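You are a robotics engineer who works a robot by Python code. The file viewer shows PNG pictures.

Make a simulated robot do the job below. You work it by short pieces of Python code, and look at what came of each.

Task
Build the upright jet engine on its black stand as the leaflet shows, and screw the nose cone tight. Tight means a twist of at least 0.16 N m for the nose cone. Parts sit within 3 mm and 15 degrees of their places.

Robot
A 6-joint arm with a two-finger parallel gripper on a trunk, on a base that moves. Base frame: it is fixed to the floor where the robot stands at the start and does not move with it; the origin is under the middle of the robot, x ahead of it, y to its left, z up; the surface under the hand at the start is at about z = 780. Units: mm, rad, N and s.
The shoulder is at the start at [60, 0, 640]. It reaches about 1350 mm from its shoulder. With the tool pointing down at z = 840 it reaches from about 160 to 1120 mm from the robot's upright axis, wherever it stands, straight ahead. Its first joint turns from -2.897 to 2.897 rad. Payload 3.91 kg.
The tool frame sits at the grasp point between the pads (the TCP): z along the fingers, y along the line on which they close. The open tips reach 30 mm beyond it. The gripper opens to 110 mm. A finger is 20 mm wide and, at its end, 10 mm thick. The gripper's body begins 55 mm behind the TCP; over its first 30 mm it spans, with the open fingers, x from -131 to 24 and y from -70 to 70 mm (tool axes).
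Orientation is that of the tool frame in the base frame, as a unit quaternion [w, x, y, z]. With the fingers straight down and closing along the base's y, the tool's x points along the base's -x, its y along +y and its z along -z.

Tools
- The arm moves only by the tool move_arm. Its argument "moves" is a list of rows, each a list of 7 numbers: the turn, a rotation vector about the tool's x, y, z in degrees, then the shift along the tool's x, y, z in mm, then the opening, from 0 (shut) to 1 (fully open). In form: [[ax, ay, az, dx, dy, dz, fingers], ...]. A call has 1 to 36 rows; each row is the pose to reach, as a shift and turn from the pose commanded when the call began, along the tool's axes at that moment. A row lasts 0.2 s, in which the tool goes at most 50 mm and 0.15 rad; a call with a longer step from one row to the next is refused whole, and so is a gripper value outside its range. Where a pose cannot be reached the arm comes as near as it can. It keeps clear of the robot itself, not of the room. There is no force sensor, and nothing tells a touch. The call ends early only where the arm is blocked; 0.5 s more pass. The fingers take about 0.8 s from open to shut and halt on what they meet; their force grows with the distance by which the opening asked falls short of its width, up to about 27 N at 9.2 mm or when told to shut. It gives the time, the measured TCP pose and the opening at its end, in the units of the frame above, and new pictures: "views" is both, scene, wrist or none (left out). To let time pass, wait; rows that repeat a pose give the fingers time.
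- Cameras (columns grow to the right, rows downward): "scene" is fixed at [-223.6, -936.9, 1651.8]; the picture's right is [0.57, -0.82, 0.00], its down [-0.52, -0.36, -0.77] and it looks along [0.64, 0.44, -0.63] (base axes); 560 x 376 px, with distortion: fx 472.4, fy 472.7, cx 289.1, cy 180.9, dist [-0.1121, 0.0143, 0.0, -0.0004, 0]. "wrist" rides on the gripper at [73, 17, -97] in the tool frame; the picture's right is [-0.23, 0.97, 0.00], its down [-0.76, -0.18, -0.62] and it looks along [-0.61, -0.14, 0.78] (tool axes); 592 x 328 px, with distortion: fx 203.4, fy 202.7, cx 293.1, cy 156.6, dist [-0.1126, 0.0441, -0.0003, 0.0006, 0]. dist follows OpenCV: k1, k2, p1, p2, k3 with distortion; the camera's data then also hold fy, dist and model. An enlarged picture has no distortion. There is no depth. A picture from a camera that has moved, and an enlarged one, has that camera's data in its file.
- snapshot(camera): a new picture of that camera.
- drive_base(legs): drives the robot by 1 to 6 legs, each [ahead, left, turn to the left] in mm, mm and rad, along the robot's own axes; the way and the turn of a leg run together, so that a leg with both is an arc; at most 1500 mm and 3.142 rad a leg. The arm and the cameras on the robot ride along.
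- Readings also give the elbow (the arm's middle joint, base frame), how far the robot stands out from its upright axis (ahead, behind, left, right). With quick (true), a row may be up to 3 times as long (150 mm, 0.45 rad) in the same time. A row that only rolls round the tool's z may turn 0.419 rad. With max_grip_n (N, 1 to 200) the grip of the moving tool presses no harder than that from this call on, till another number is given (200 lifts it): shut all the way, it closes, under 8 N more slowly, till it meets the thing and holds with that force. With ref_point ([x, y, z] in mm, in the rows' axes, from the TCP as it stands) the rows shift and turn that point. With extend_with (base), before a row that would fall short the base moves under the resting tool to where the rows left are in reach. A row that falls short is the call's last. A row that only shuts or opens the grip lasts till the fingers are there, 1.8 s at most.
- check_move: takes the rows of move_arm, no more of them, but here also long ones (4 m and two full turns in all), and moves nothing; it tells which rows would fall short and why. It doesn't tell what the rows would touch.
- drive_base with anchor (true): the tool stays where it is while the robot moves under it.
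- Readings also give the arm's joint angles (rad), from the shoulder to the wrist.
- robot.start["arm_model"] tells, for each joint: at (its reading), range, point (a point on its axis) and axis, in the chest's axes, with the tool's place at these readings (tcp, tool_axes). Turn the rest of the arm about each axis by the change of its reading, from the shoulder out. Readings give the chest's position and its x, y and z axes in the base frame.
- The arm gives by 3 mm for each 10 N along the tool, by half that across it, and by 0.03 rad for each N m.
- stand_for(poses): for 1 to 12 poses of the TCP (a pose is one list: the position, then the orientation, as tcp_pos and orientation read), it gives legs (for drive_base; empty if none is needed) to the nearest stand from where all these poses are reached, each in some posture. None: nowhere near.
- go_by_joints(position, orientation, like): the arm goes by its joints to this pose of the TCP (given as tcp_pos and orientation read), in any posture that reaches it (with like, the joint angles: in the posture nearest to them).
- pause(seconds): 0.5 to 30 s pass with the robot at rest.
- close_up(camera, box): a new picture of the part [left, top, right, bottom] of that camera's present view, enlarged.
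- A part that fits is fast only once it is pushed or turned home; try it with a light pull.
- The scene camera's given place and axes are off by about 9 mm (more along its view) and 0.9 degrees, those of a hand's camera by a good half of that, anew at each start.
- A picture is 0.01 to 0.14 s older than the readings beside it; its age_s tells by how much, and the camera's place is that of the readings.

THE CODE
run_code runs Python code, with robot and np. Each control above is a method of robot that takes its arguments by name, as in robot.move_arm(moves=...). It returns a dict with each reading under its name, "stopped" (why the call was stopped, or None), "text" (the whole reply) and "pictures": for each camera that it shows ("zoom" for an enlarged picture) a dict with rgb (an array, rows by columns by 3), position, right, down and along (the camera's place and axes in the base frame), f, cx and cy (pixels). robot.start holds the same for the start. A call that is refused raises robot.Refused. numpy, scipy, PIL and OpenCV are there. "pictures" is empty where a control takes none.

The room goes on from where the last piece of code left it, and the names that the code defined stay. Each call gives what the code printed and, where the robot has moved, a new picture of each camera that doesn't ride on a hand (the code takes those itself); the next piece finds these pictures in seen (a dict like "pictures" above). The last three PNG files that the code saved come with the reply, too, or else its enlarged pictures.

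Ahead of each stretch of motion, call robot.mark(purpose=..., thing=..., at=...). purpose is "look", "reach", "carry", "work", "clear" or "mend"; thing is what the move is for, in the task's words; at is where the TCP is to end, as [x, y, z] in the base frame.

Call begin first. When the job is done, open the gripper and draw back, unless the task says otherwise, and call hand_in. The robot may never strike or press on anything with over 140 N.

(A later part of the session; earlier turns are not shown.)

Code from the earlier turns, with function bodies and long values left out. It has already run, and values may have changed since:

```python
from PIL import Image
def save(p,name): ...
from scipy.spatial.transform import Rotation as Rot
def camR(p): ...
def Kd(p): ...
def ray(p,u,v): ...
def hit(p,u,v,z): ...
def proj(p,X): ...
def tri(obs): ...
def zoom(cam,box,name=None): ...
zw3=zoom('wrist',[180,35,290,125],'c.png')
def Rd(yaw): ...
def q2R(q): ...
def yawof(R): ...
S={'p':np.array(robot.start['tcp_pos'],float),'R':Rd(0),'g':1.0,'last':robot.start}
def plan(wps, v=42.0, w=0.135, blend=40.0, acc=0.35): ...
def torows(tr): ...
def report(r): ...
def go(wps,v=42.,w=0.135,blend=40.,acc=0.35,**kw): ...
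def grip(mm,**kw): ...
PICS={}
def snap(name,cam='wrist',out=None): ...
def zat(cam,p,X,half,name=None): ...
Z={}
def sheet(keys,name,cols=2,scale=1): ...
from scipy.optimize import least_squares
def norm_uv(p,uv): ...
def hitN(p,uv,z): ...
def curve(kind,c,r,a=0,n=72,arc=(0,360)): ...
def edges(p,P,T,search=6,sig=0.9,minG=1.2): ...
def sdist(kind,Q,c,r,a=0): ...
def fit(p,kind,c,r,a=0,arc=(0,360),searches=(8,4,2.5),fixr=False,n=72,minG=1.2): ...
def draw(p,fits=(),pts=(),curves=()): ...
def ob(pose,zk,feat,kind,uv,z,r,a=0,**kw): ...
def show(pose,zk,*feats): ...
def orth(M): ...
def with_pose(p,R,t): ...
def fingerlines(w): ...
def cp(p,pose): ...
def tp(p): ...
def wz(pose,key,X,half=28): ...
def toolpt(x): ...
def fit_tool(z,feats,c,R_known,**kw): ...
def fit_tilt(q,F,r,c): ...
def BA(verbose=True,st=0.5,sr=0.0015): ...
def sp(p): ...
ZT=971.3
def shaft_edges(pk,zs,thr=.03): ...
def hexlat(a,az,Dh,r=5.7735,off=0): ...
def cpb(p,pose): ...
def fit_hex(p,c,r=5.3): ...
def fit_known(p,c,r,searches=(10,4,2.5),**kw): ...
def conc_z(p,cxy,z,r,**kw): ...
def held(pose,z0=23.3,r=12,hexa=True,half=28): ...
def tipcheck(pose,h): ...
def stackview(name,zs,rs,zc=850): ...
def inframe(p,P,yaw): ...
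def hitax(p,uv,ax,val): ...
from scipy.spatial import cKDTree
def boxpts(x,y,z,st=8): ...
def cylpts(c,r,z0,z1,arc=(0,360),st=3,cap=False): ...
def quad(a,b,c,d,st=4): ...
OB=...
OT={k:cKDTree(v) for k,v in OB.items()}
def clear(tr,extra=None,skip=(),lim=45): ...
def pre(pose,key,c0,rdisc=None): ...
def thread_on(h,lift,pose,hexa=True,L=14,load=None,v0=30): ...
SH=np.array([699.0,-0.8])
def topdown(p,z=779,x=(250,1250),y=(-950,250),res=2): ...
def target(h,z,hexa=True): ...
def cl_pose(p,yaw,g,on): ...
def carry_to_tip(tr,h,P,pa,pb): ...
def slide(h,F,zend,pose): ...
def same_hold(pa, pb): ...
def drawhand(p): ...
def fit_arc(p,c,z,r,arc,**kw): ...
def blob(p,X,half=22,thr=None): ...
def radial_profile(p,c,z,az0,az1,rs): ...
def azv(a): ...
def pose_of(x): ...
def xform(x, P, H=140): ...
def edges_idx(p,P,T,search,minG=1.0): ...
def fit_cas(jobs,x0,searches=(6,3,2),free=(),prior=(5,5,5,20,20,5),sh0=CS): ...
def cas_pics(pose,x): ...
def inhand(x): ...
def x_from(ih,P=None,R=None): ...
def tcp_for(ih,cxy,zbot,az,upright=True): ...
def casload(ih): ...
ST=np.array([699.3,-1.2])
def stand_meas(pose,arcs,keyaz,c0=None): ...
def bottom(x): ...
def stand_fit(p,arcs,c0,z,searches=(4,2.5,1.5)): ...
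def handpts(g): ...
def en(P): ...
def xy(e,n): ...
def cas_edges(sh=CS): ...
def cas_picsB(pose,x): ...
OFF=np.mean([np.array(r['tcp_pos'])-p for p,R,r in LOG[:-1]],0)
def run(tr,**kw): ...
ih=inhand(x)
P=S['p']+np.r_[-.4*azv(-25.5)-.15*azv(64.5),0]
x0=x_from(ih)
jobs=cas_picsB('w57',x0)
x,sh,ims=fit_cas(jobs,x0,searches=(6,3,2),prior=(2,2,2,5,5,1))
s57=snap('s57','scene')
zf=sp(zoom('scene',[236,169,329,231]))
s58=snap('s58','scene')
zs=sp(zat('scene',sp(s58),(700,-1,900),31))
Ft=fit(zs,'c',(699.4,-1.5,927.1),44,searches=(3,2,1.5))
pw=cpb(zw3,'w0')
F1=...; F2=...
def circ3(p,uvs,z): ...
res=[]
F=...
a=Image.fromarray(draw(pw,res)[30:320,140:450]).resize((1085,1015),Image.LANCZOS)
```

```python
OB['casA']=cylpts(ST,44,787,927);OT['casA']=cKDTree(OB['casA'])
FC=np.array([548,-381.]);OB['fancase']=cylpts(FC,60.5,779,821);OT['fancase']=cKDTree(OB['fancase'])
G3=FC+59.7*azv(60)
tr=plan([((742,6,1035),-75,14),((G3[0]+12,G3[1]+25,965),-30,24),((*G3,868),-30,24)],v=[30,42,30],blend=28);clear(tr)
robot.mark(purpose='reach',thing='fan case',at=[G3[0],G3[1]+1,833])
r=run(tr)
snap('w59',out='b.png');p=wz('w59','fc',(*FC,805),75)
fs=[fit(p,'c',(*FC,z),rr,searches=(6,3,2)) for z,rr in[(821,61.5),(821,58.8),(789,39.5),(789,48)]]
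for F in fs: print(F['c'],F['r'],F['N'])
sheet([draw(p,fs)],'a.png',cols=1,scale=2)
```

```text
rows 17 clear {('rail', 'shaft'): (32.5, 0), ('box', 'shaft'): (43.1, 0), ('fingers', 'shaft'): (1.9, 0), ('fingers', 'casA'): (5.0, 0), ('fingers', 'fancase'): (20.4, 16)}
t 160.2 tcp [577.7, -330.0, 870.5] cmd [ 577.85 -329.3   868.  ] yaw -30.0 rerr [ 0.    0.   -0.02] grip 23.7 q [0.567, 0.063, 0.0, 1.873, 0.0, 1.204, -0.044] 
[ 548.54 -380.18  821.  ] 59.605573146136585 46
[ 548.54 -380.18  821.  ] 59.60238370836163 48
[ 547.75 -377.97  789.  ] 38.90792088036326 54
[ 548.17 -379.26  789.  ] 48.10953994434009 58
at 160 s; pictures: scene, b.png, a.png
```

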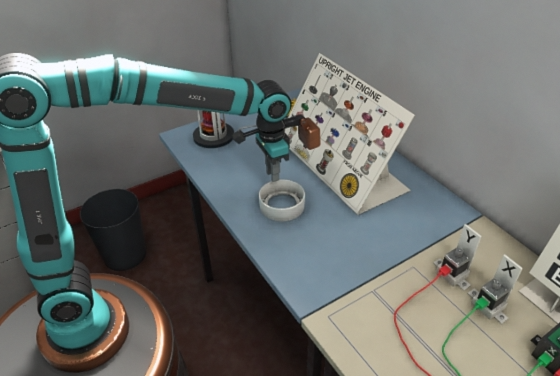

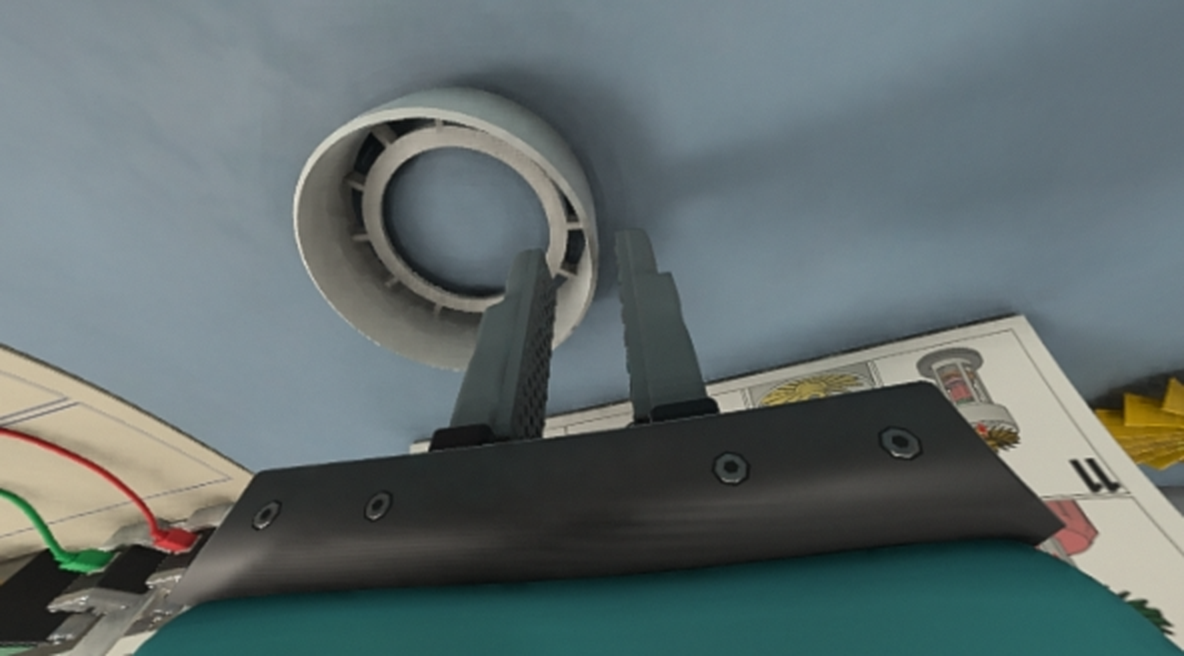

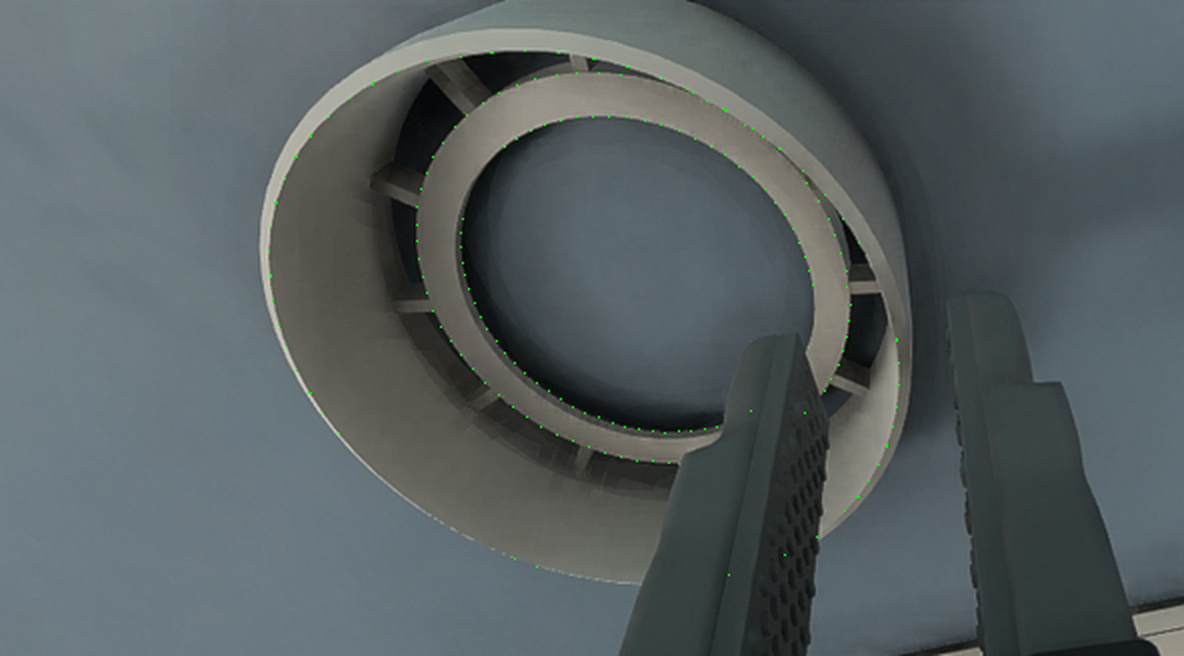

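```python
def arc3(r,z,a0,a1,n):
    t=np.radians(np.linspace(a0,a1,n));return np.c_[r*np.cos(t),r*np.sin(t),np.full(n,z)],np.c_[-np.sin(t),np.cos(t),np.zeros(n)]
def fit_rings(jobs,x0,sh0,free=(),searches=(4,2.5,1.5),prior=(5,5,5,20,20),quiet=False):
    # jobs: (pic,[(rname,zname,a0,a1,n)]); x: centre of top, tilt (mrad); heights below top
    x=np.array(x0,float);xp=x.copy();sh=dict(sh0)
    def W(v,s,e):
        P,T=arc3(s[e[0]],-s[e[1]],*e[2:]);R=Rot.from_rotvec([v[3]/1000,v[4]/1000,0]);return R.apply(P)+v[:3],R.apply(T)
    for se in searches:
        D=[]
        for p,es in jobs:
            for e in es:
                uv,ii=edges_idx(p,*W(x,sh,e),se,minG=.8)
                if len(ii): D.append((p,e,uv,ii))
        def f(v,det=False):
            s=dict(sh);s.update(zip(free,v[5:]));o=[]
            for p,e,uv,ii in D:
                P,T=W(v,s,e);a=proj(p,P[ii]);t=proj(p,P[ii]+.05*T[ii])-a;t/=np.linalg.norm(t,axis=1)[:,None];o.append((uv-a)[:,0]*t[:,1]-(uv-a)[:,1]*t[:,0])
            if det: return o
            return np.concatenate(o+[(v[:5]-xp)/np.array(prior)*.3,[(s[k]-sh0[k])*.1 for k in free]])
        v=least_squares(f,np.r_[x,[sh[k] for k in free]],loss='cauchy',f_scale=se/4).x;x=v[:5];sh.update(zip(free,v[5:]))
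    o=f(v,True);print('pose',x,{k:round(float(sh[k]),2) for k in free});print('  ',[(d[1][0],d[1][2],int((np.abs(e)<.8).sum()),len(e),round(float(np.median(e)),2)) for d,e in zip(D,o)])
    ims=[]
    for p,_ in jobs:
        im=p['rgb'].copy()
        for d,e in zip(D,o):
            if d[0] is p:
                for (u,w),ee in zip(d[2],e): im[int(round(w)),int(round(u))]=(0,255,0) if abs(ee)<.8 else (255,0,0)
        ims.append(im)
    return x,sh,ims
FS=dict(R1=61.5,R2=59,r1=39.3,r2=48,z0=0,zr=32,zb=42)
def fc_jobs(pose,x,g):
    # g: azimuth of the pinch
    c=lambda r,a,z:x[:3]+np.r_[r*azv(g+a),-z]
    pa=wz(pose,'fa',c(45,60,15),44);pb=wz(pose,'fb',c(45,150,15),52)
    E=[('R1','z0',g+18,g+215,70),('R2','z0',g+18,g+150,50),('r1','zr',g+30,g+125,36),('r2','zr',g+110,g+235,44)]
    return [(pa,list(E)),(pb,list(E))]
x3=np.array([548.5,-380.2,821,0,0]);jobs=fc_jobs('w59',x3,60);jobs[0][1].append(('R1','zb',75,150,24))
x,sh,ims=fit_rings(jobs,x3,FS,free=('R2','r1','r2','zr','zb'),searches=(6,3,2,1.5))
x_s,_,_=fit_rings([(zf,[('R1','z0',0,355,72),('r2','zr',-20,100,30)])],x,sh,prior=(5,5,.1,1,1))
sheet(ims,'a.png',cols=1,scale=2)
```

```text
pose [ 548.26 -379.09  820.59   -0.04    1.19] {'R2': 58.38, 'r1': 39.91, 'r2': 48.08, 'zr': 31.4, 'zb': 37.69}
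   [('R1', 78, 36, 37, 0.03), ('R2', 78, 32, 38, 0.03), ('r1', 90, 36, 36, 0.04), ('r2', 170, 22, 22, 0.09), ('R1', 75, 19, 24, 0.02), ('R1', 78, 44, 45, -0.04), ('R2', 78, 26, 34, -0.03), ('r1', 90, 36, 36, -0.04), ('r2', 170, 44, 44, -0.05)]
pose [ 548.62 -380.38  820.56    1.42   -0.98] {}
   [('R1', 0, 72, 72, 0.07), ('r2', -20, 30, 30, -0.26)]
at 160 s; pictures: a.png
```

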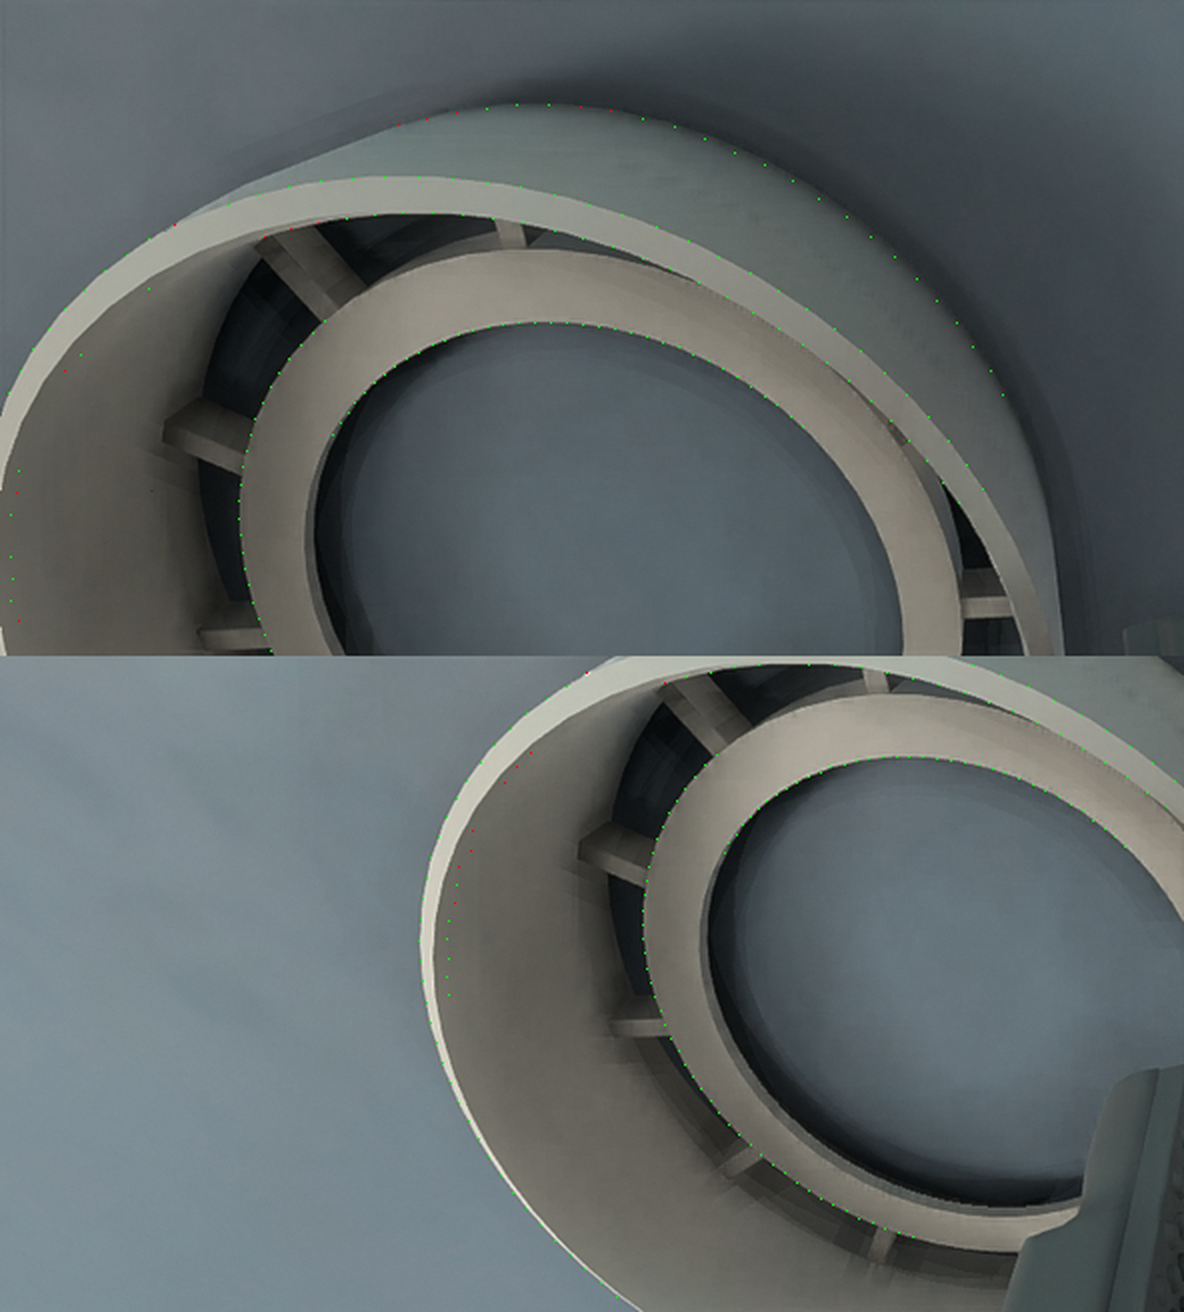

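```python
FS.update(R2=58.45,r1=39.95,r2=48.05,zr=31.4);x3=x.copy();G3=x3[:2]+59.6*azv(60)
r=go([((*G3,832.5),-30,16)],v=16)
r=grip(0)
snap('w60');jobs=fc_jobs('w60',x3,60)
x,sh,ims=fit_rings(jobs,x3,FS,searches=(6,3,2,1.5))
def inh5(x): return S['R'].inv().apply(x[:3]-S['p']),S['R'].inv()*Rot.from_rotvec([x[3]/1000,x[4]/1000,0])
ih=inh5(x);print(ih[0])
load=ih[0]+ih[1].apply(np.vstack([cylpts((0,0),61.5,-42,0,st=6),cylpts((0,0),44,-42,-32,st=6)]))
OT.pop('fancase')
YF=0;Pf=np.r_[SH,1030]-Rd(YF).apply([ih[0][0],ih[0][1],0]);print(Pf)
tr=plan([((G3[0]+3,G3[1]+8,940),None,None),((Pf[0]-25,Pf[1]-110,1048),YF-4,None),(Pf+(0,0,10),YF,None),(Pf-(0,0,35),YF,None)],v=[26,38,26,14],blend=22,acc=.28);clear(tr,load)
sheet(ims,'a.png',cols=1,scale=1.3)
```

```text
t 162.2 tcp [578.4, -327.2, 833.4] cmd [ 578.06 -327.47  832.5 ] yaw -30.0 rerr [-0.11  0.03 -0.02] grip 16.9 q [0.564, 0.079, 0.0, 1.92, -0.002, 1.14, -0.04] 
t 162.8 tcp [577.6, -326.4, 834.1] cmd [ 578.06 -327.47  832.5 ] yaw -29.9 rerr [-0.08  0.14  0.09] grip 1.6 q [0.562, 0.079, 0.0, 1.92, -0.002, 1.14, -0.04] 
pose [ 548.07 -378.91  820.07   -1.12    0.08] {}
   [('R1', 78, 28, 29, -0.18), ('R2', 78, 9, 29, 1.28), ('r1', 90, 36, 36, 0.06), ('r2', 170, 20, 20, -0.11), ('R1', 78, 32, 35, 0.02), ('R2', 78, 3, 13, 1.53), ('r1', 90, 33, 33, 0.07), ('r2', 170, 44, 44, -0.02)]
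[  0.25 -59.55  12.43]
[ 699.25   58.75 1030.  ]
rows 23 clear {('load', 'shaft'): (17.1, 16), ('fingers', 'shaft'): (41.8, 16), ('load', 'casA'): (13.5, 22), ('fingers', 'casA'): (38.5, 22)}
at 163 s; pictures: scene, a.png
```

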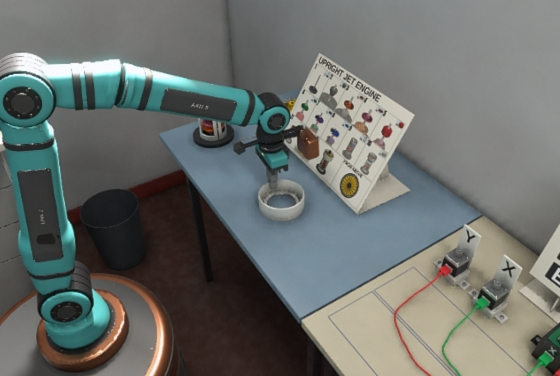

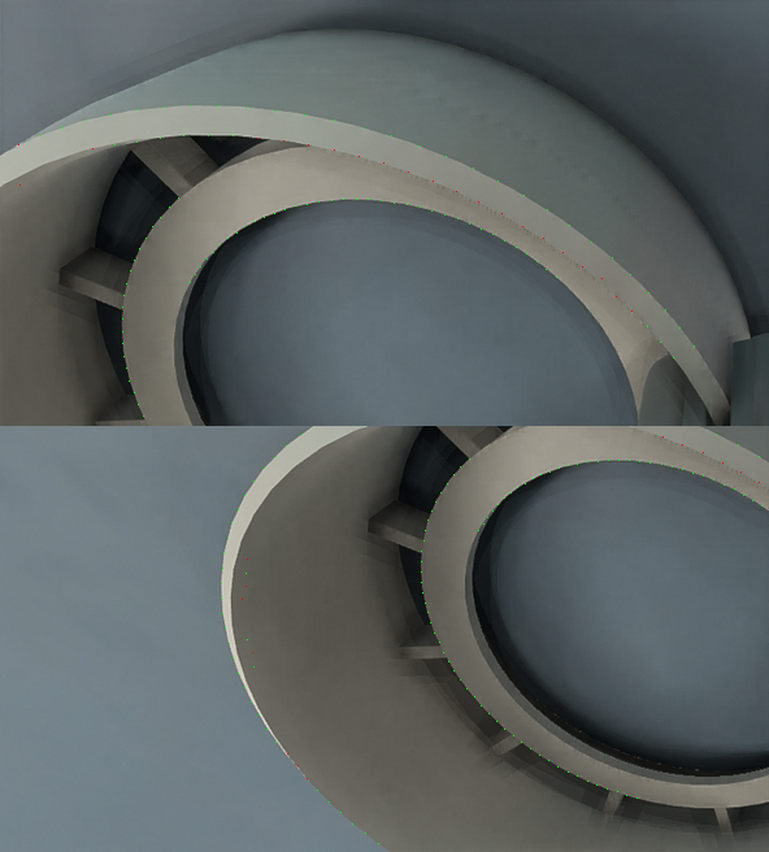

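```python
def fc_jobs(pose,x,g):
    c=lambda r,a,z:x[:3]+np.r_[r*azv(g+a),-z]
    pa=wz(pose,'fa',c(45,60,15),44);pb=wz(pose,'fb',c(45,150,15),52)
    E=[('R1','z0',g+18,g+215,70),('r1','zr',g+30,g+125,36),('r2','zr',g+110,g+235,44)]
    return [(pa,list(E)),(pb,list(E))]
robot.mark(purpose='carry',thing='fan case',at=[699.5,60,976])
r=run(tr)
snap('w61',out='b.png');x0=np.r_[toolpt(ih[0]),0,0];jobs=fc_jobs('w61',x0,90)
x,sh,ims=fit_rings(jobs,x0,FS,searches=(8,4,2,1.5))
ph=wz('w61','tip',(*SH,950),34)
ct,Ft=fit_known(ph,(*SH,ZT),2.95,minG=.6);print('tip',ct,Ft['N'])
s61=snap('s61','scene');zs=sp(zat('scene',sp(s61),(700,-1,945),31))
sheet([ims[0],ims[1],draw(ph,[Ft]),zs['rgb']],'a.png',cols=2,scale=1.3)
```

```text
t 168.5 tcp [698.9, 61.4, 997.2] cmd [699.25  58.75 995.  ] yaw -0.2 rerr [-0.11  0.11 -0.23] grip 1.6 q [-0.094, 0.073, 0.0, 1.625, -0.002, 1.442, 0.098] 
pose [698.88  -0.84 982.48  -0.66  -1.52] {}
   [('R1', 108, 29, 29, -0.11), ('r1', 120, 34, 36, 0.07), ('r2', 200, 19, 20, 0.02), ('R1', 108, 31, 35, 0.0), ('r1', 120, 31, 33, 0.1), ('r2', 200, 42, 44, 0.02)]
tip [699.26  -0.63 971.66] 66
at 168 s; pictures: scene, b.png, a.png
```

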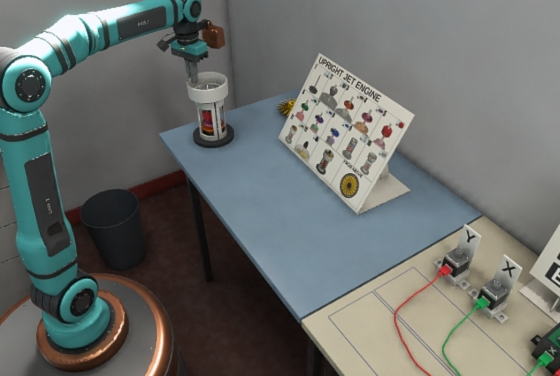

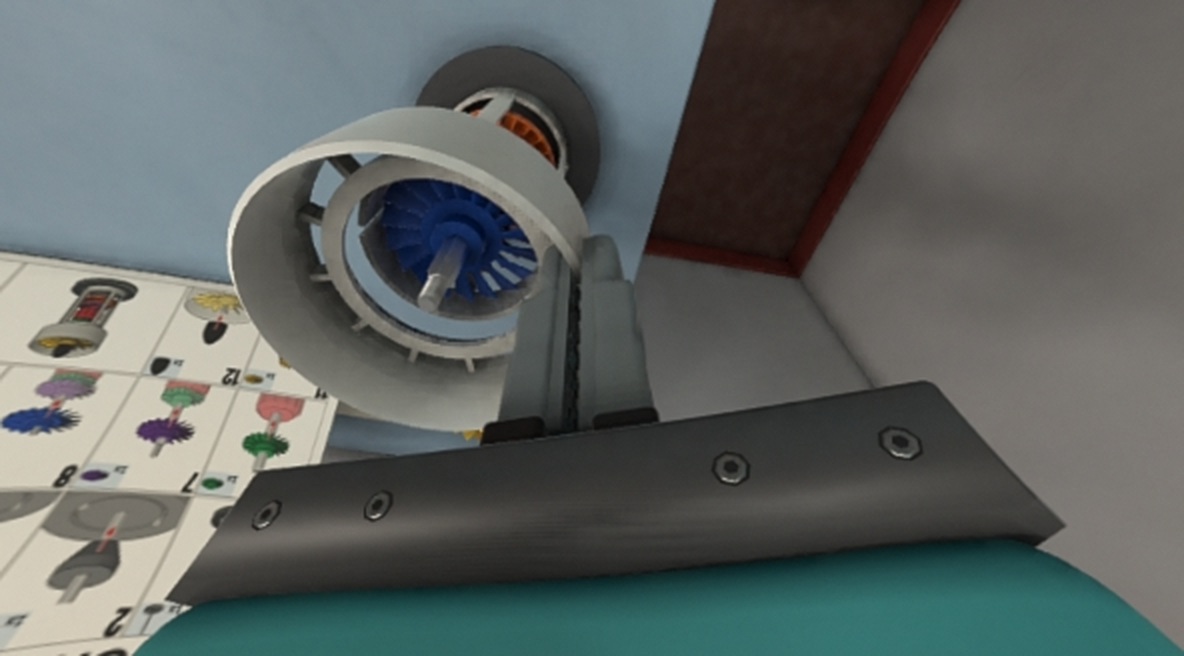

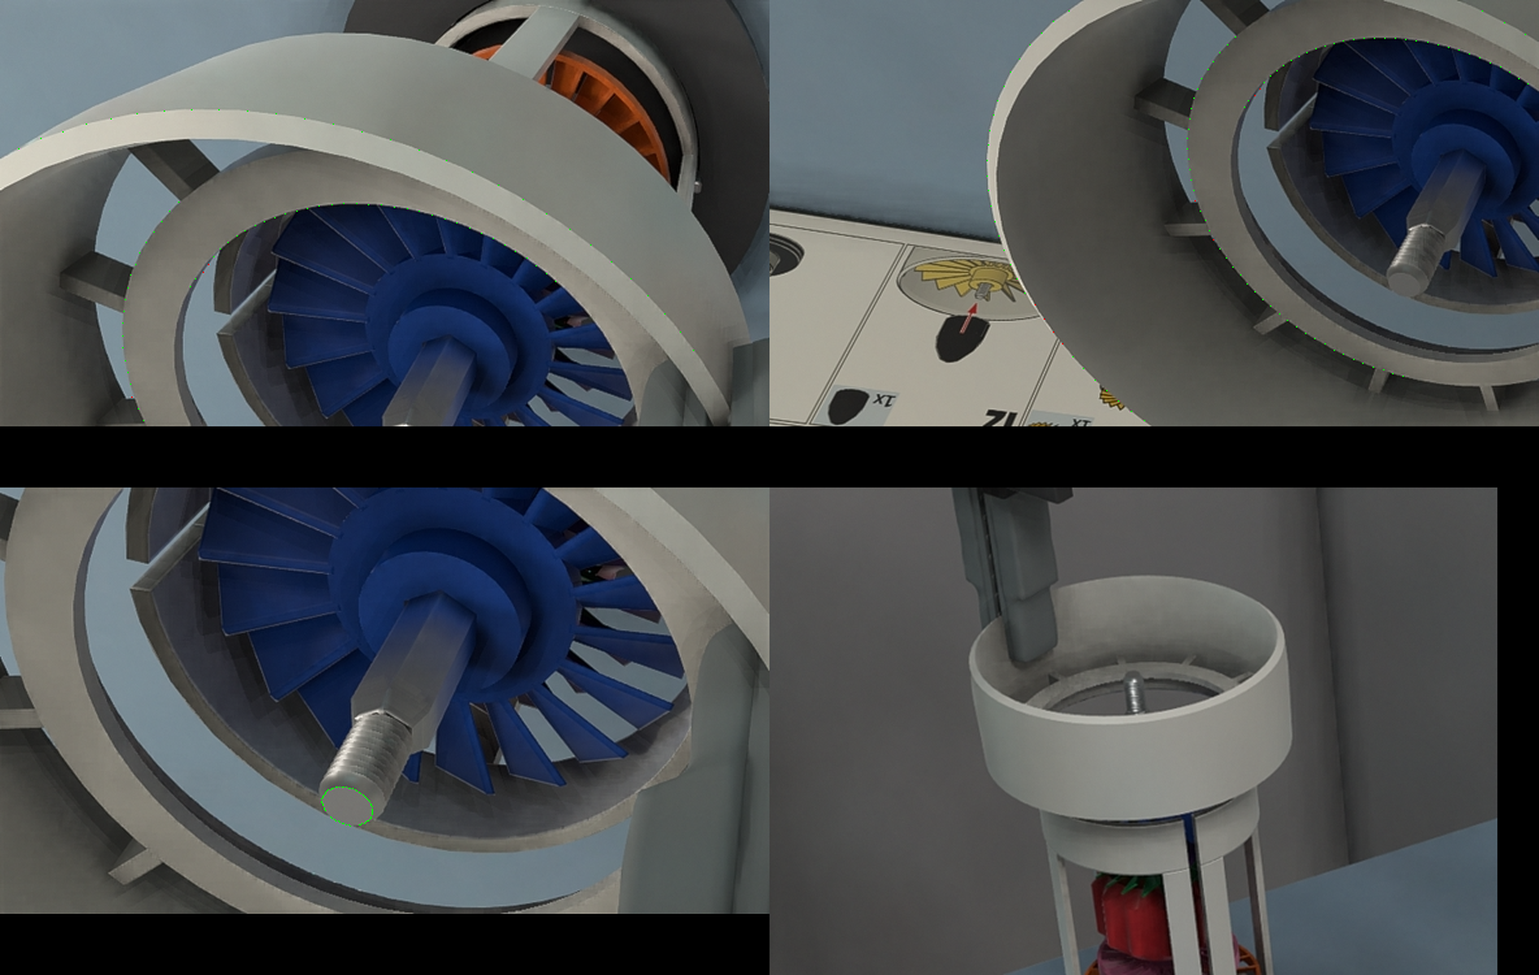

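```python
cb,Fb=fit_known(ph,(*SH,927.1),12,searches=(6,4,2.5),minG=.6);print('hub',cb,Fb['N'])
zt=927.3
Fb=fit(ph,'c',(*SH,zt),12,searches=(6,4,2.5),minG=.6,fixr=True);print('hub at z',Fb['c'])
for nm,arc in(('B',(252,350)),('A',(218,238))):
    uv=edges(ph,*curve('c',(*SH,zt),44,n=40,arc=arc),search=5);Q=hitN(ph,uv,zt)[:,:2]-Fb['c'][:2];print(nm,np.round(np.linalg.norm(Q,axis=1)[::3],2))
xs,_,im=fit_rings([(zs,[('R1','z0',0,90,20),('R1','z0',140,355,50)])],x,FS,prior=(5,5,.1,1,1));lat=np.array([.711,-.703])
# casing silhouettes in the scene picture
def sil(p,z,r,c):
    d=np.array(c)-p['position'][:2];d/=np.linalg.norm(d);l=np.array([d[1],-d[0]]);out=[]
    for s in(-1,1):
        P=np.c_[np.tile(c+s*r*l,(10,1)),np.linspace(z[0],z[1],10)];uv=edges(p,P,np.tile([0,0,1.],(10,1)),search=3)
        out.append(np.median([( (lambda rr:(p['position'][:2]+rr[:2]*((c-p['position'][:2])@d)/(rr[:2]@d)-c)@l)(ray(p,*u))) for u in uv]))
    return np.array(out)
a=sil(zs,(908,918),44,SH);b=sil(zs,(945,975),61.5,SH);print('casing',a,a.mean(),'fan case',b,b.mean())
```

```text
hub [699.4   -0.87 926.81] 58
hub at z [699.2   -0.65 927.3 ]
B [44.75 44.73 44.77 44.7  44.82 44.7  44.84 44.64 44.88 44.57 44.56 44.46 44.37 44.31]
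A [44.2  44.21 44.19 44.2  44.25 44.31 44.27]
pose [699.06  -0.66 982.48   6.77  -1.44] {}
   [('R1', 0, 17, 19, -0.12), ('R1', 140, 50, 50, 0.03)]
casing [-42.99  44.74] 0.8706600399348297 fan case [-61.64  61.73] 0.04236260511212819
at 168 s; pictures: none, as the robot has not moved
```

```python
ih=inh5(x);P=S['p']+(.65,-.5,0)
r=go([((P[0],P[1],990),None,None),((P[0],P[1],978),None,None)],v=[4,4],blend=1)
def fc_check(pose):
    snap(pose);x0=np.r_[toolpt(ih[0]),0,0];jobs=fc_jobs(pose,x0,90)
    x,sh,ims=fit_rings(jobs,x0,FS,searches=(6,3,2,1.5));print('in hand',inh5(x)[0],'was',ih[0])
    ph=wz(pose,'tip',(*SH,950),34);ct,Ft=fit_known(ph,(*SH,ZT),2.95,minG=.6);print('tip',ct,'top of case below tip',ct[2]-x[2])
    s=snap('s'+pose[1:],'scene');zs=sp(zat('scene',sp(s),(700,-1,925),31))
    xs,_,_=fit_rings([(zs,[('R1','z0',0,85,20),('R1','z0',140,355,50)])],x,FS,prior=(.3,.3,5,20,20))
    return x,[ims[0],ims[1],draw(ph,[Ft]),zs['rgb']]
x,ims=fc_check('w62')
if np.linalg.norm(inh5(x)[0]-ih[0])<.5 and np.hypot(*x[3:])<8 and abs(S['last']['tcp_pos'][2]-OFF[2]-978)<2.2:
    r=go([((P[0],P[1],973.2),None,None)],v=3)
    x,ims=fc_check('w63')
sheet(ims,'a.png',cols=2,scale=1.3)
```

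```text
t 170.2 tcp [700.5, 59.8, 979.9] cmd [699.9   58.25 978.  ] yaw -0.2 rerr [-0.11  0.11 -0.23] grip 1.6 q [-0.093, 0.077, 0.0, 1.649, -0.002, 1.414, 0.096] 
pose [699.54  -1.34 965.47  -0.99  -1.48] {}
   [('R1', 108, 28, 29, -0.1), ('r1', 120, 36, 36, 0.05), ('r2', 200, 19, 20, -0.03), ('R1', 108, 31, 35, 0.01), ('r1', 120, 33, 33, 0.06), ('r2', 200, 42, 44, 0.05)]
in hand [  0.36 -59.59  12.53] was [  0.37 -59.59  12.52]
tip [699.46  -1.37 970.08] top of case below tip 4.606541977832194
pose [699.47  -1.37 966.8    6.15  -0.68] {}
   [('R1', 0, 16, 20, -0.14), ('R1', 140, 50, 50, 0.01)]
t 171.3 tcp [700.2, 59.7, 975.6] cmd [699.9   58.25 973.2 ] yaw -0.2 rerr [-0.11  0.11 -0.23] grip 1.6 q [-0.093, 0.077, 0.0, 1.658, -0.002, 1.405, 0.096] 
pose [699.54  -1.34 960.66  -0.78  -1.39] {}
   [('R1', 108, 29, 29, -0.1), ('r1', 120, 36, 36, 0.06), ('r2', 200, 19, 20, -0.0), ('R1', 108, 32, 35, -0.0), ('r1', 120, 32, 33, 0.05), ('r2', 200, 39, 43, 0.05)]
in hand [  0.36 -59.58  12.54] was [  0.37 -59.59  12.52]
tip [699.12  -0.72 970.48] top of case below tip 9.815655553268016
pose [699.51  -1.41 962.06   6.7   -0.72] {}
   [('R1', 0, 16, 20, -0.11), ('R1', 140, 50, 50, 0.02)]
at 171 s; pictures: scene, a.png
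```

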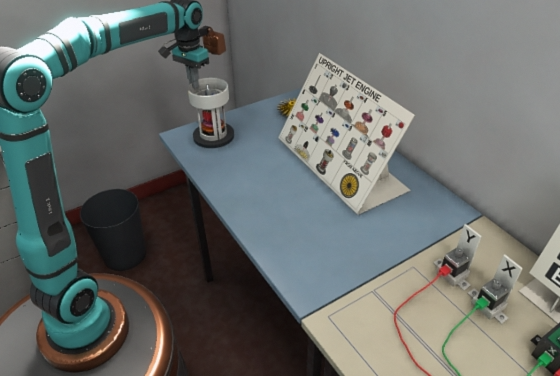

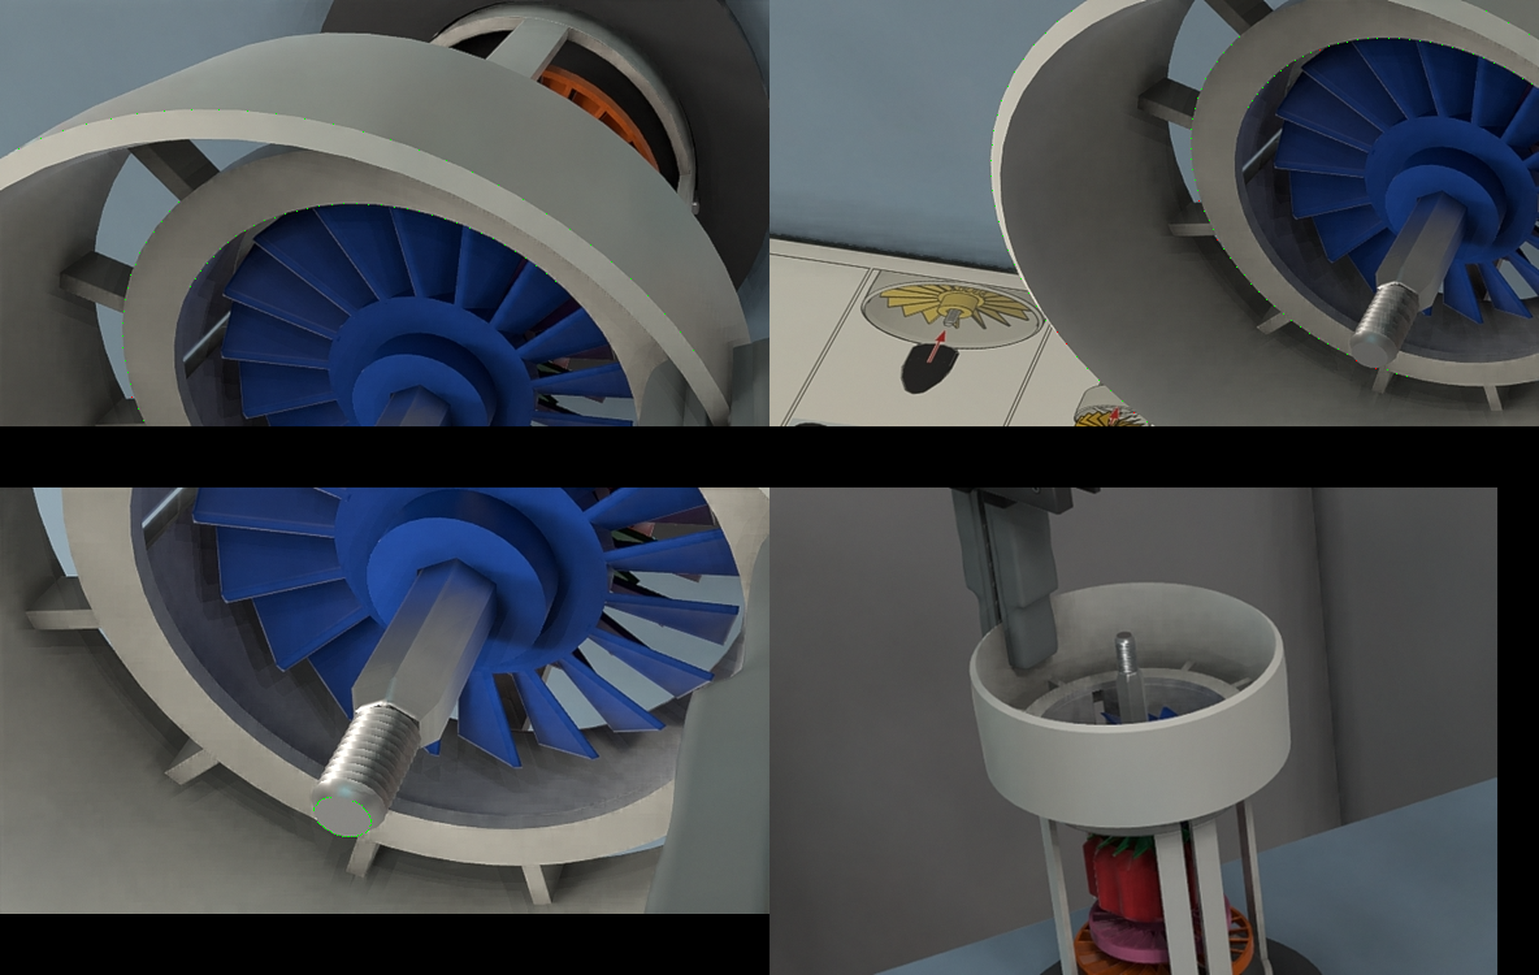

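```python
r=go([((P[0],P[1],971.0),None,None)],v=2)
x,ims=fc_check('w64')
```

```text
t 172.2 tcp [700.3, 59.5, 975.5] cmd [699.9   58.25 971.  ] yaw -0.2 rerr [-0.11  0.11 -0.23] grip 1.6 q [-0.093, 0.079, 0.0, 1.658, -0.003, 1.403, 0.096] 
pose [699.55  -1.35 958.55  -2.75  -1.61] {}
   [('R1', 108, 28, 29, -0.12), ('r1', 120, 35, 36, 0.04), ('r2', 200, 20, 20, 0.02), ('R1', 108, 31, 34, 0.04), ('r1', 120, 32, 33, 0.06), ('r2', 200, 42, 44, 0.02)]
in hand [  0.35 -59.59  12.45] was [  0.37 -59.59  12.52]
tip [696.99   0.68 973.54] top of case below tip 14.992255357239173
pose [699.63  -1.68 962.09   2.73  -1.74] {}
   [('R1', 0, 18, 20, -0.06), ('R1', 140, 50, 50, -0.02)]
at 172 s; pictures: scene, 423_zoom.png, 424_zoom.png, 426_zoom.png
```

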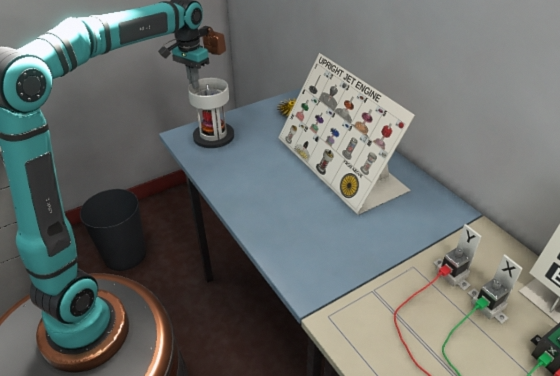

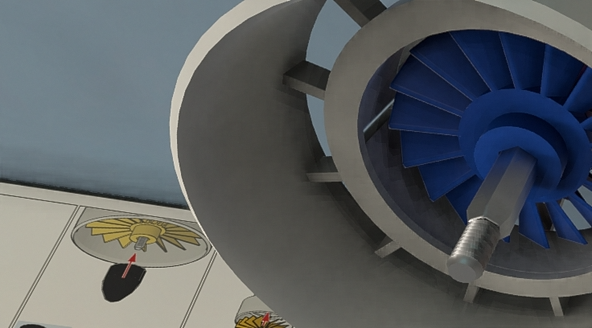

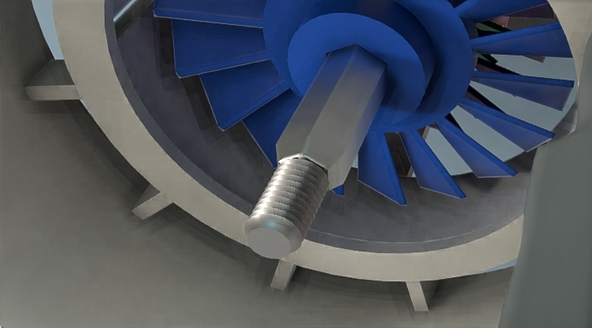

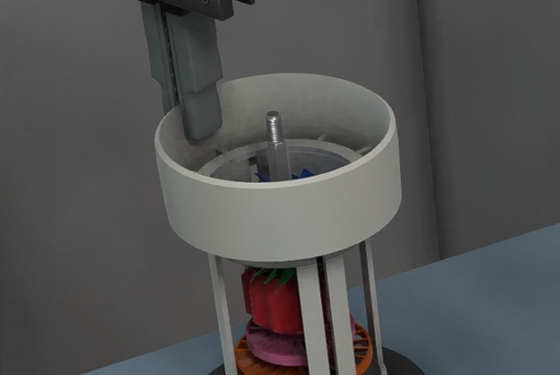

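```python
robot.mark(purpose='clear',thing='fan case',at=[700,60,1030])
r=run([(S['p']+(0,0,1.5),S['R'],16/110)])
OB['fancase']=cylpts(ST,61,920,962);OT['fancase']=cKDTree(OB['fancase']);OT.pop('fan',None)
FAN=np.array([978.4,-125.8,811.3])
tr=plan([((703,60,1040),0,16),((945,-100,985),35.3,36),((*FAN[:2],878),35.3,36)],v=[26,42,30],blend=24);clear(tr)
print(cl_pose((*FAN[:2],830),35.3,33,'leaflet'),cl_pose((*FAN[:2],830),35.3,33,'wall'))
print(robot.check_move(moves=torows(tr))['text'])
s=snap('s65','scene');zs=sp(zat('scene',sp(s),(700,-1,925),31))
xs,_,_=fit_rings([(zs,[('R1','z0',0,85,20),('R1','z0',140,355,50)])],np.array([699.5,-1.5,962,0,0]),FS,prior=(1,1,5,20,20))
```

```text
t 173.0 tcp [699.2, 59.7, 973.8] cmd [699.9   58.25 972.5 ] yaw -0.2 rerr [-0.11  0.11 -0.23] grip 15.6 q [-0.094, 0.079, 0.0, 1.66, -0.003, 1.403, 0.098] 
rows 16 clear {('fingers', 'shaft'): (25.2, 0), ('fingers', 'casA'): (17.0, 0), ('fingers', 'fancase'): (6.5, 0), ('cam', 'leaflet'): (38.3, 15)}
{'copper': 151.4, 'cam': 27.0, 'rail': 97.3, 'box': 143.3, 'wrist': 60.5, 'fingers': 123.2} {'copper': 47.3, 'cam': 172.8, 'rail': 83.9, 'box': 96.7, 'wrist': 82.5, 'fingers': 111.3}
every row is in reach
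pose [699.18  -2.15 962.27   6.45  -1.65] {}
   [('R1', 0, 15, 17, -0.09), ('R1', 140, 50, 50, 0.01)]
at 173 s; pictures: scene, 431_zoom.png
```

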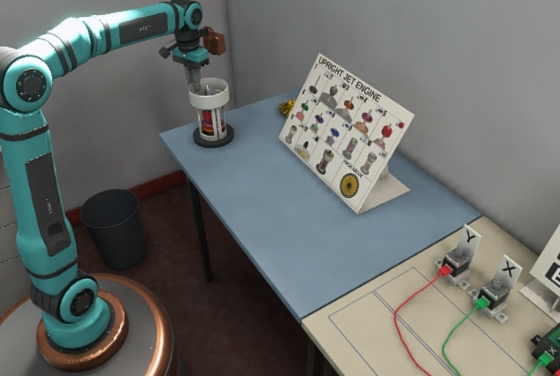

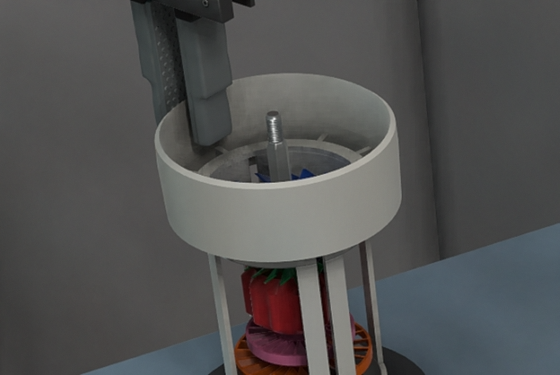

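```python
robot.mark(purpose='reach',thing='yellow fan',at=[978.4,-124.7,833])
r=run(tr)
c,a,im=pre('w66','fan',FAN,15)
p=Z['w66','fan'];print(conc_z(p,c[:2],c[2]-12,15.5,arc=(110,320)))
sheet([im,PICS['w66']['rgb']],'a.png',cols=1,scale=2)
```

```text
t 177.5 tcp [978.4, -124.6, 878.8] cmd [ 978.4 -125.8  878. ] yaw 35.4 rerr [-0.18  0.18  0.08] grip 36.0 q [0.134, 0.599, 0.0, 1.079, -0.002, 1.459, -0.752] 
fan [ 978.56 -124.84  810.55] N 68 hex [ 978.55 -124.85  810.55] r 5.29 a 5.0 N 48
disc (array([ 978.4 , -124.45,  803.88]), np.float64(15.368634400213484), 23)
(array([ 978.55, -124.83,  799.59]), np.float64(16.014641792670485), 58)
at 177 s; pictures: scene, a.png
```

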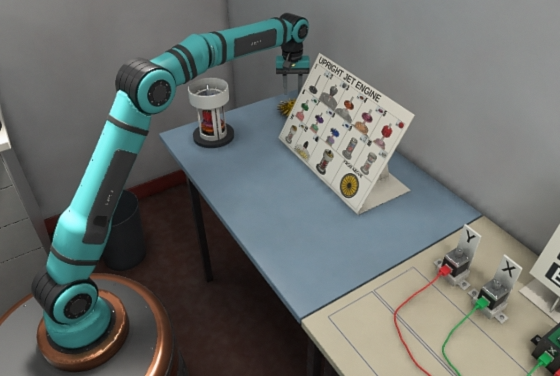

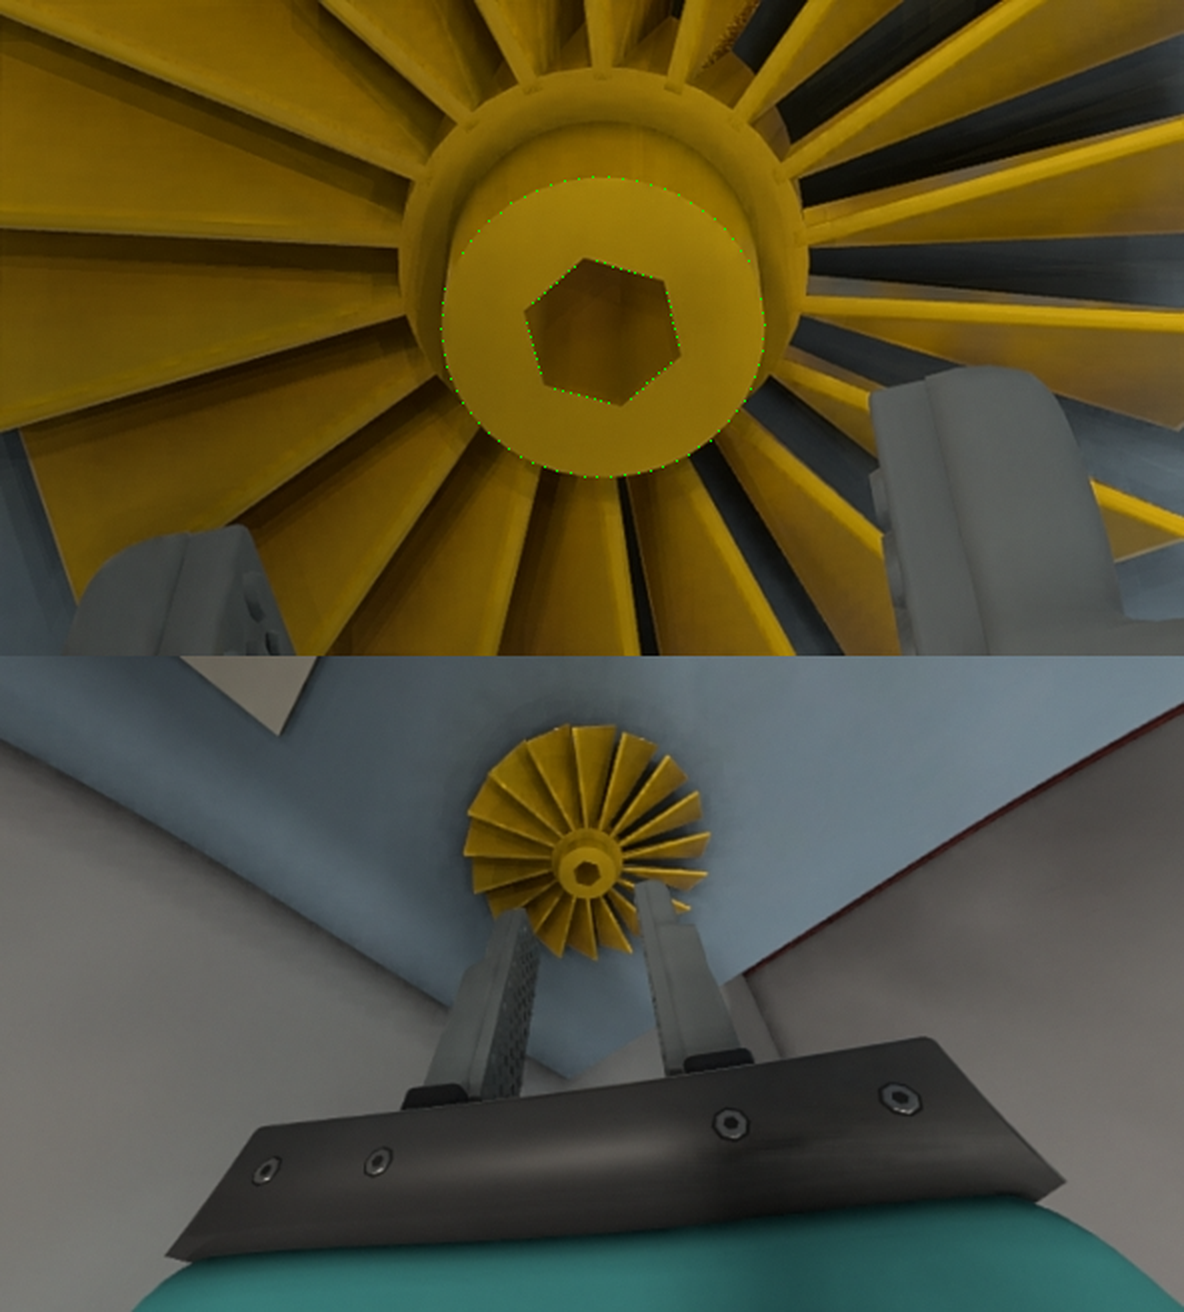

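```python
r=go([((c[0],c[1],831.8),35.2,33)],v=22)
r=grip(12)
h=held('w67',z0=21.2);sheet([h['im']],'a.png',cols=1,scale=2)
if h['a']>0: h['a']-=60
SH=np.array([699.2,-1.3])
fanload=np.vstack([cylpts((0,0),57,32,50,st=5),cylpts((0,0),16,32,53)])
tr,P,yw=thread_on(h,[((962,-108,965),None,None)],'w68',L=32,load=fanload);print(P,yw)
```

```text
t 178.9 tcp [980.0, -123.9, 834.5] cmd [ 978.56 -124.84  831.8 ] yaw 35.4 rerr [-0.1   0.33  0.18] grip 33.0 q [0.134, 0.607, 0.0, 1.147, -0.002, 1.386, -0.75] 
t 179.6 tcp [980.3, -123.8, 834.2] cmd [ 978.56 -124.84  831.8 ] yaw 35.4 rerr [-0.1   0.33  0.18] grip 22.7 q [0.133, 0.609, 0.0, 1.145, -0.002, 1.386, -0.75] 
held centre (tool) [ 1.24  0.09 21.57] rms 0.29 N 56 | hex [ 1.24  0.1  21.57] r 5.30 a(rel yaw) 29.70 N 48 tilt [0.15 0.06]
rows 17 clear {('cam', 'leaflet'): (28.5, 0), ('load', 'fancase'): (9.8, 10), ('fingers', 'fancase'): (41.2, 10), ('load', 'shaft'): (8.5, 15), ('fingers', 'shaft'): (28.6, 16)}
[ 700.27   -0.68 1029.87] 34.803873276170684
at 180 s; pictures: scene, a.png
```

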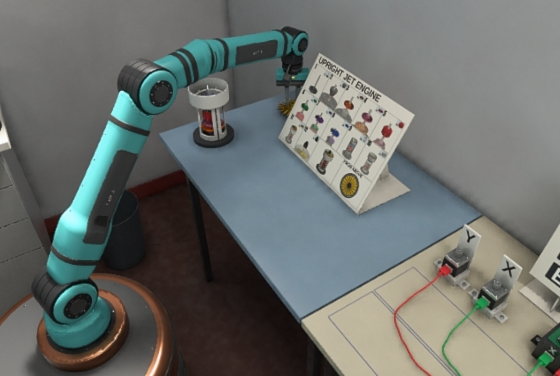

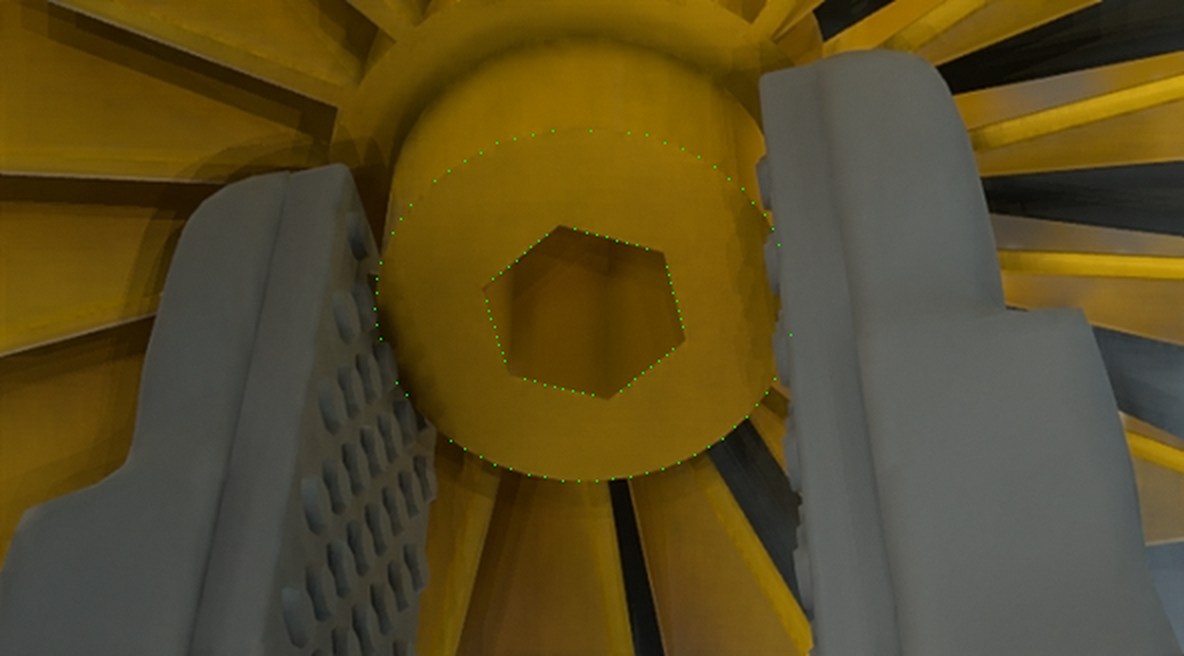

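```python
tr=plan([((965,-110,985),None,None),((850,-62,1045),yw,None),((772,-29,1043),yw,None)],v=[30,42,30],blend=40);clear(tr,fanload)
robot.mark(purpose='carry',thing='yellow fan',at=[700,0,982])
r=run(tr)
h2=held('w68',z0=21.5)
if h2['a']>0: h2['a']-=60
ph=wz('w68','tip',(*SH,965),28);Ft=fit(ph,'c',(*SH,ZT),2.95,searches=(10,4,2.5),minG=.6);print('tip',Ft['c'],Ft['r'],Ft['N'])
pr=wz('w68','rim',(*SH,955),60);xr,_,imr=fit_rings([(pr,[('R1','z0',100,290,60),('r1','zr',150,260,30)])],np.array([699.5,-1.5,962,0,0]),FS,searches=(8,4,2),prior=(5,5,2,3,3))
sheet([draw(ph,[Ft]),imr[0]],'a.png',cols=1,scale=1.8)
```

```text
rows 14 clear {('cam', 'leaflet'): (28.5, 0), ('load', 'fancase'): (28.0, 13), ('load', 'shaft'): (26.7, 13)}
t 182.8 tcp [772.8, -28.1, 1044.9] cmd [ 772.  -29. 1043.] yaw 34.8 rerr [-0.07  0.22 -0.  ] grip 22.7 q [0.038, 0.197, 0.0, 1.384, -0.002, 1.56, -0.648] 
held centre (tool) [ 1.19  0.08 21.63] rms 0.21 N 54 | hex [ 1.19  0.09 21.63] r 5.30 a(rel yaw) 29.71 N 48 tilt [0.11 0.09]
tip [698.88  -0.95 971.3 ] 2.979917899204021 72
pose [699.07  -1.38 962.1    0.12  -0.07] {}
   [('R1', 100, 16, 16, 0.0)]
at 183 s; pictures: scene, a.png
```

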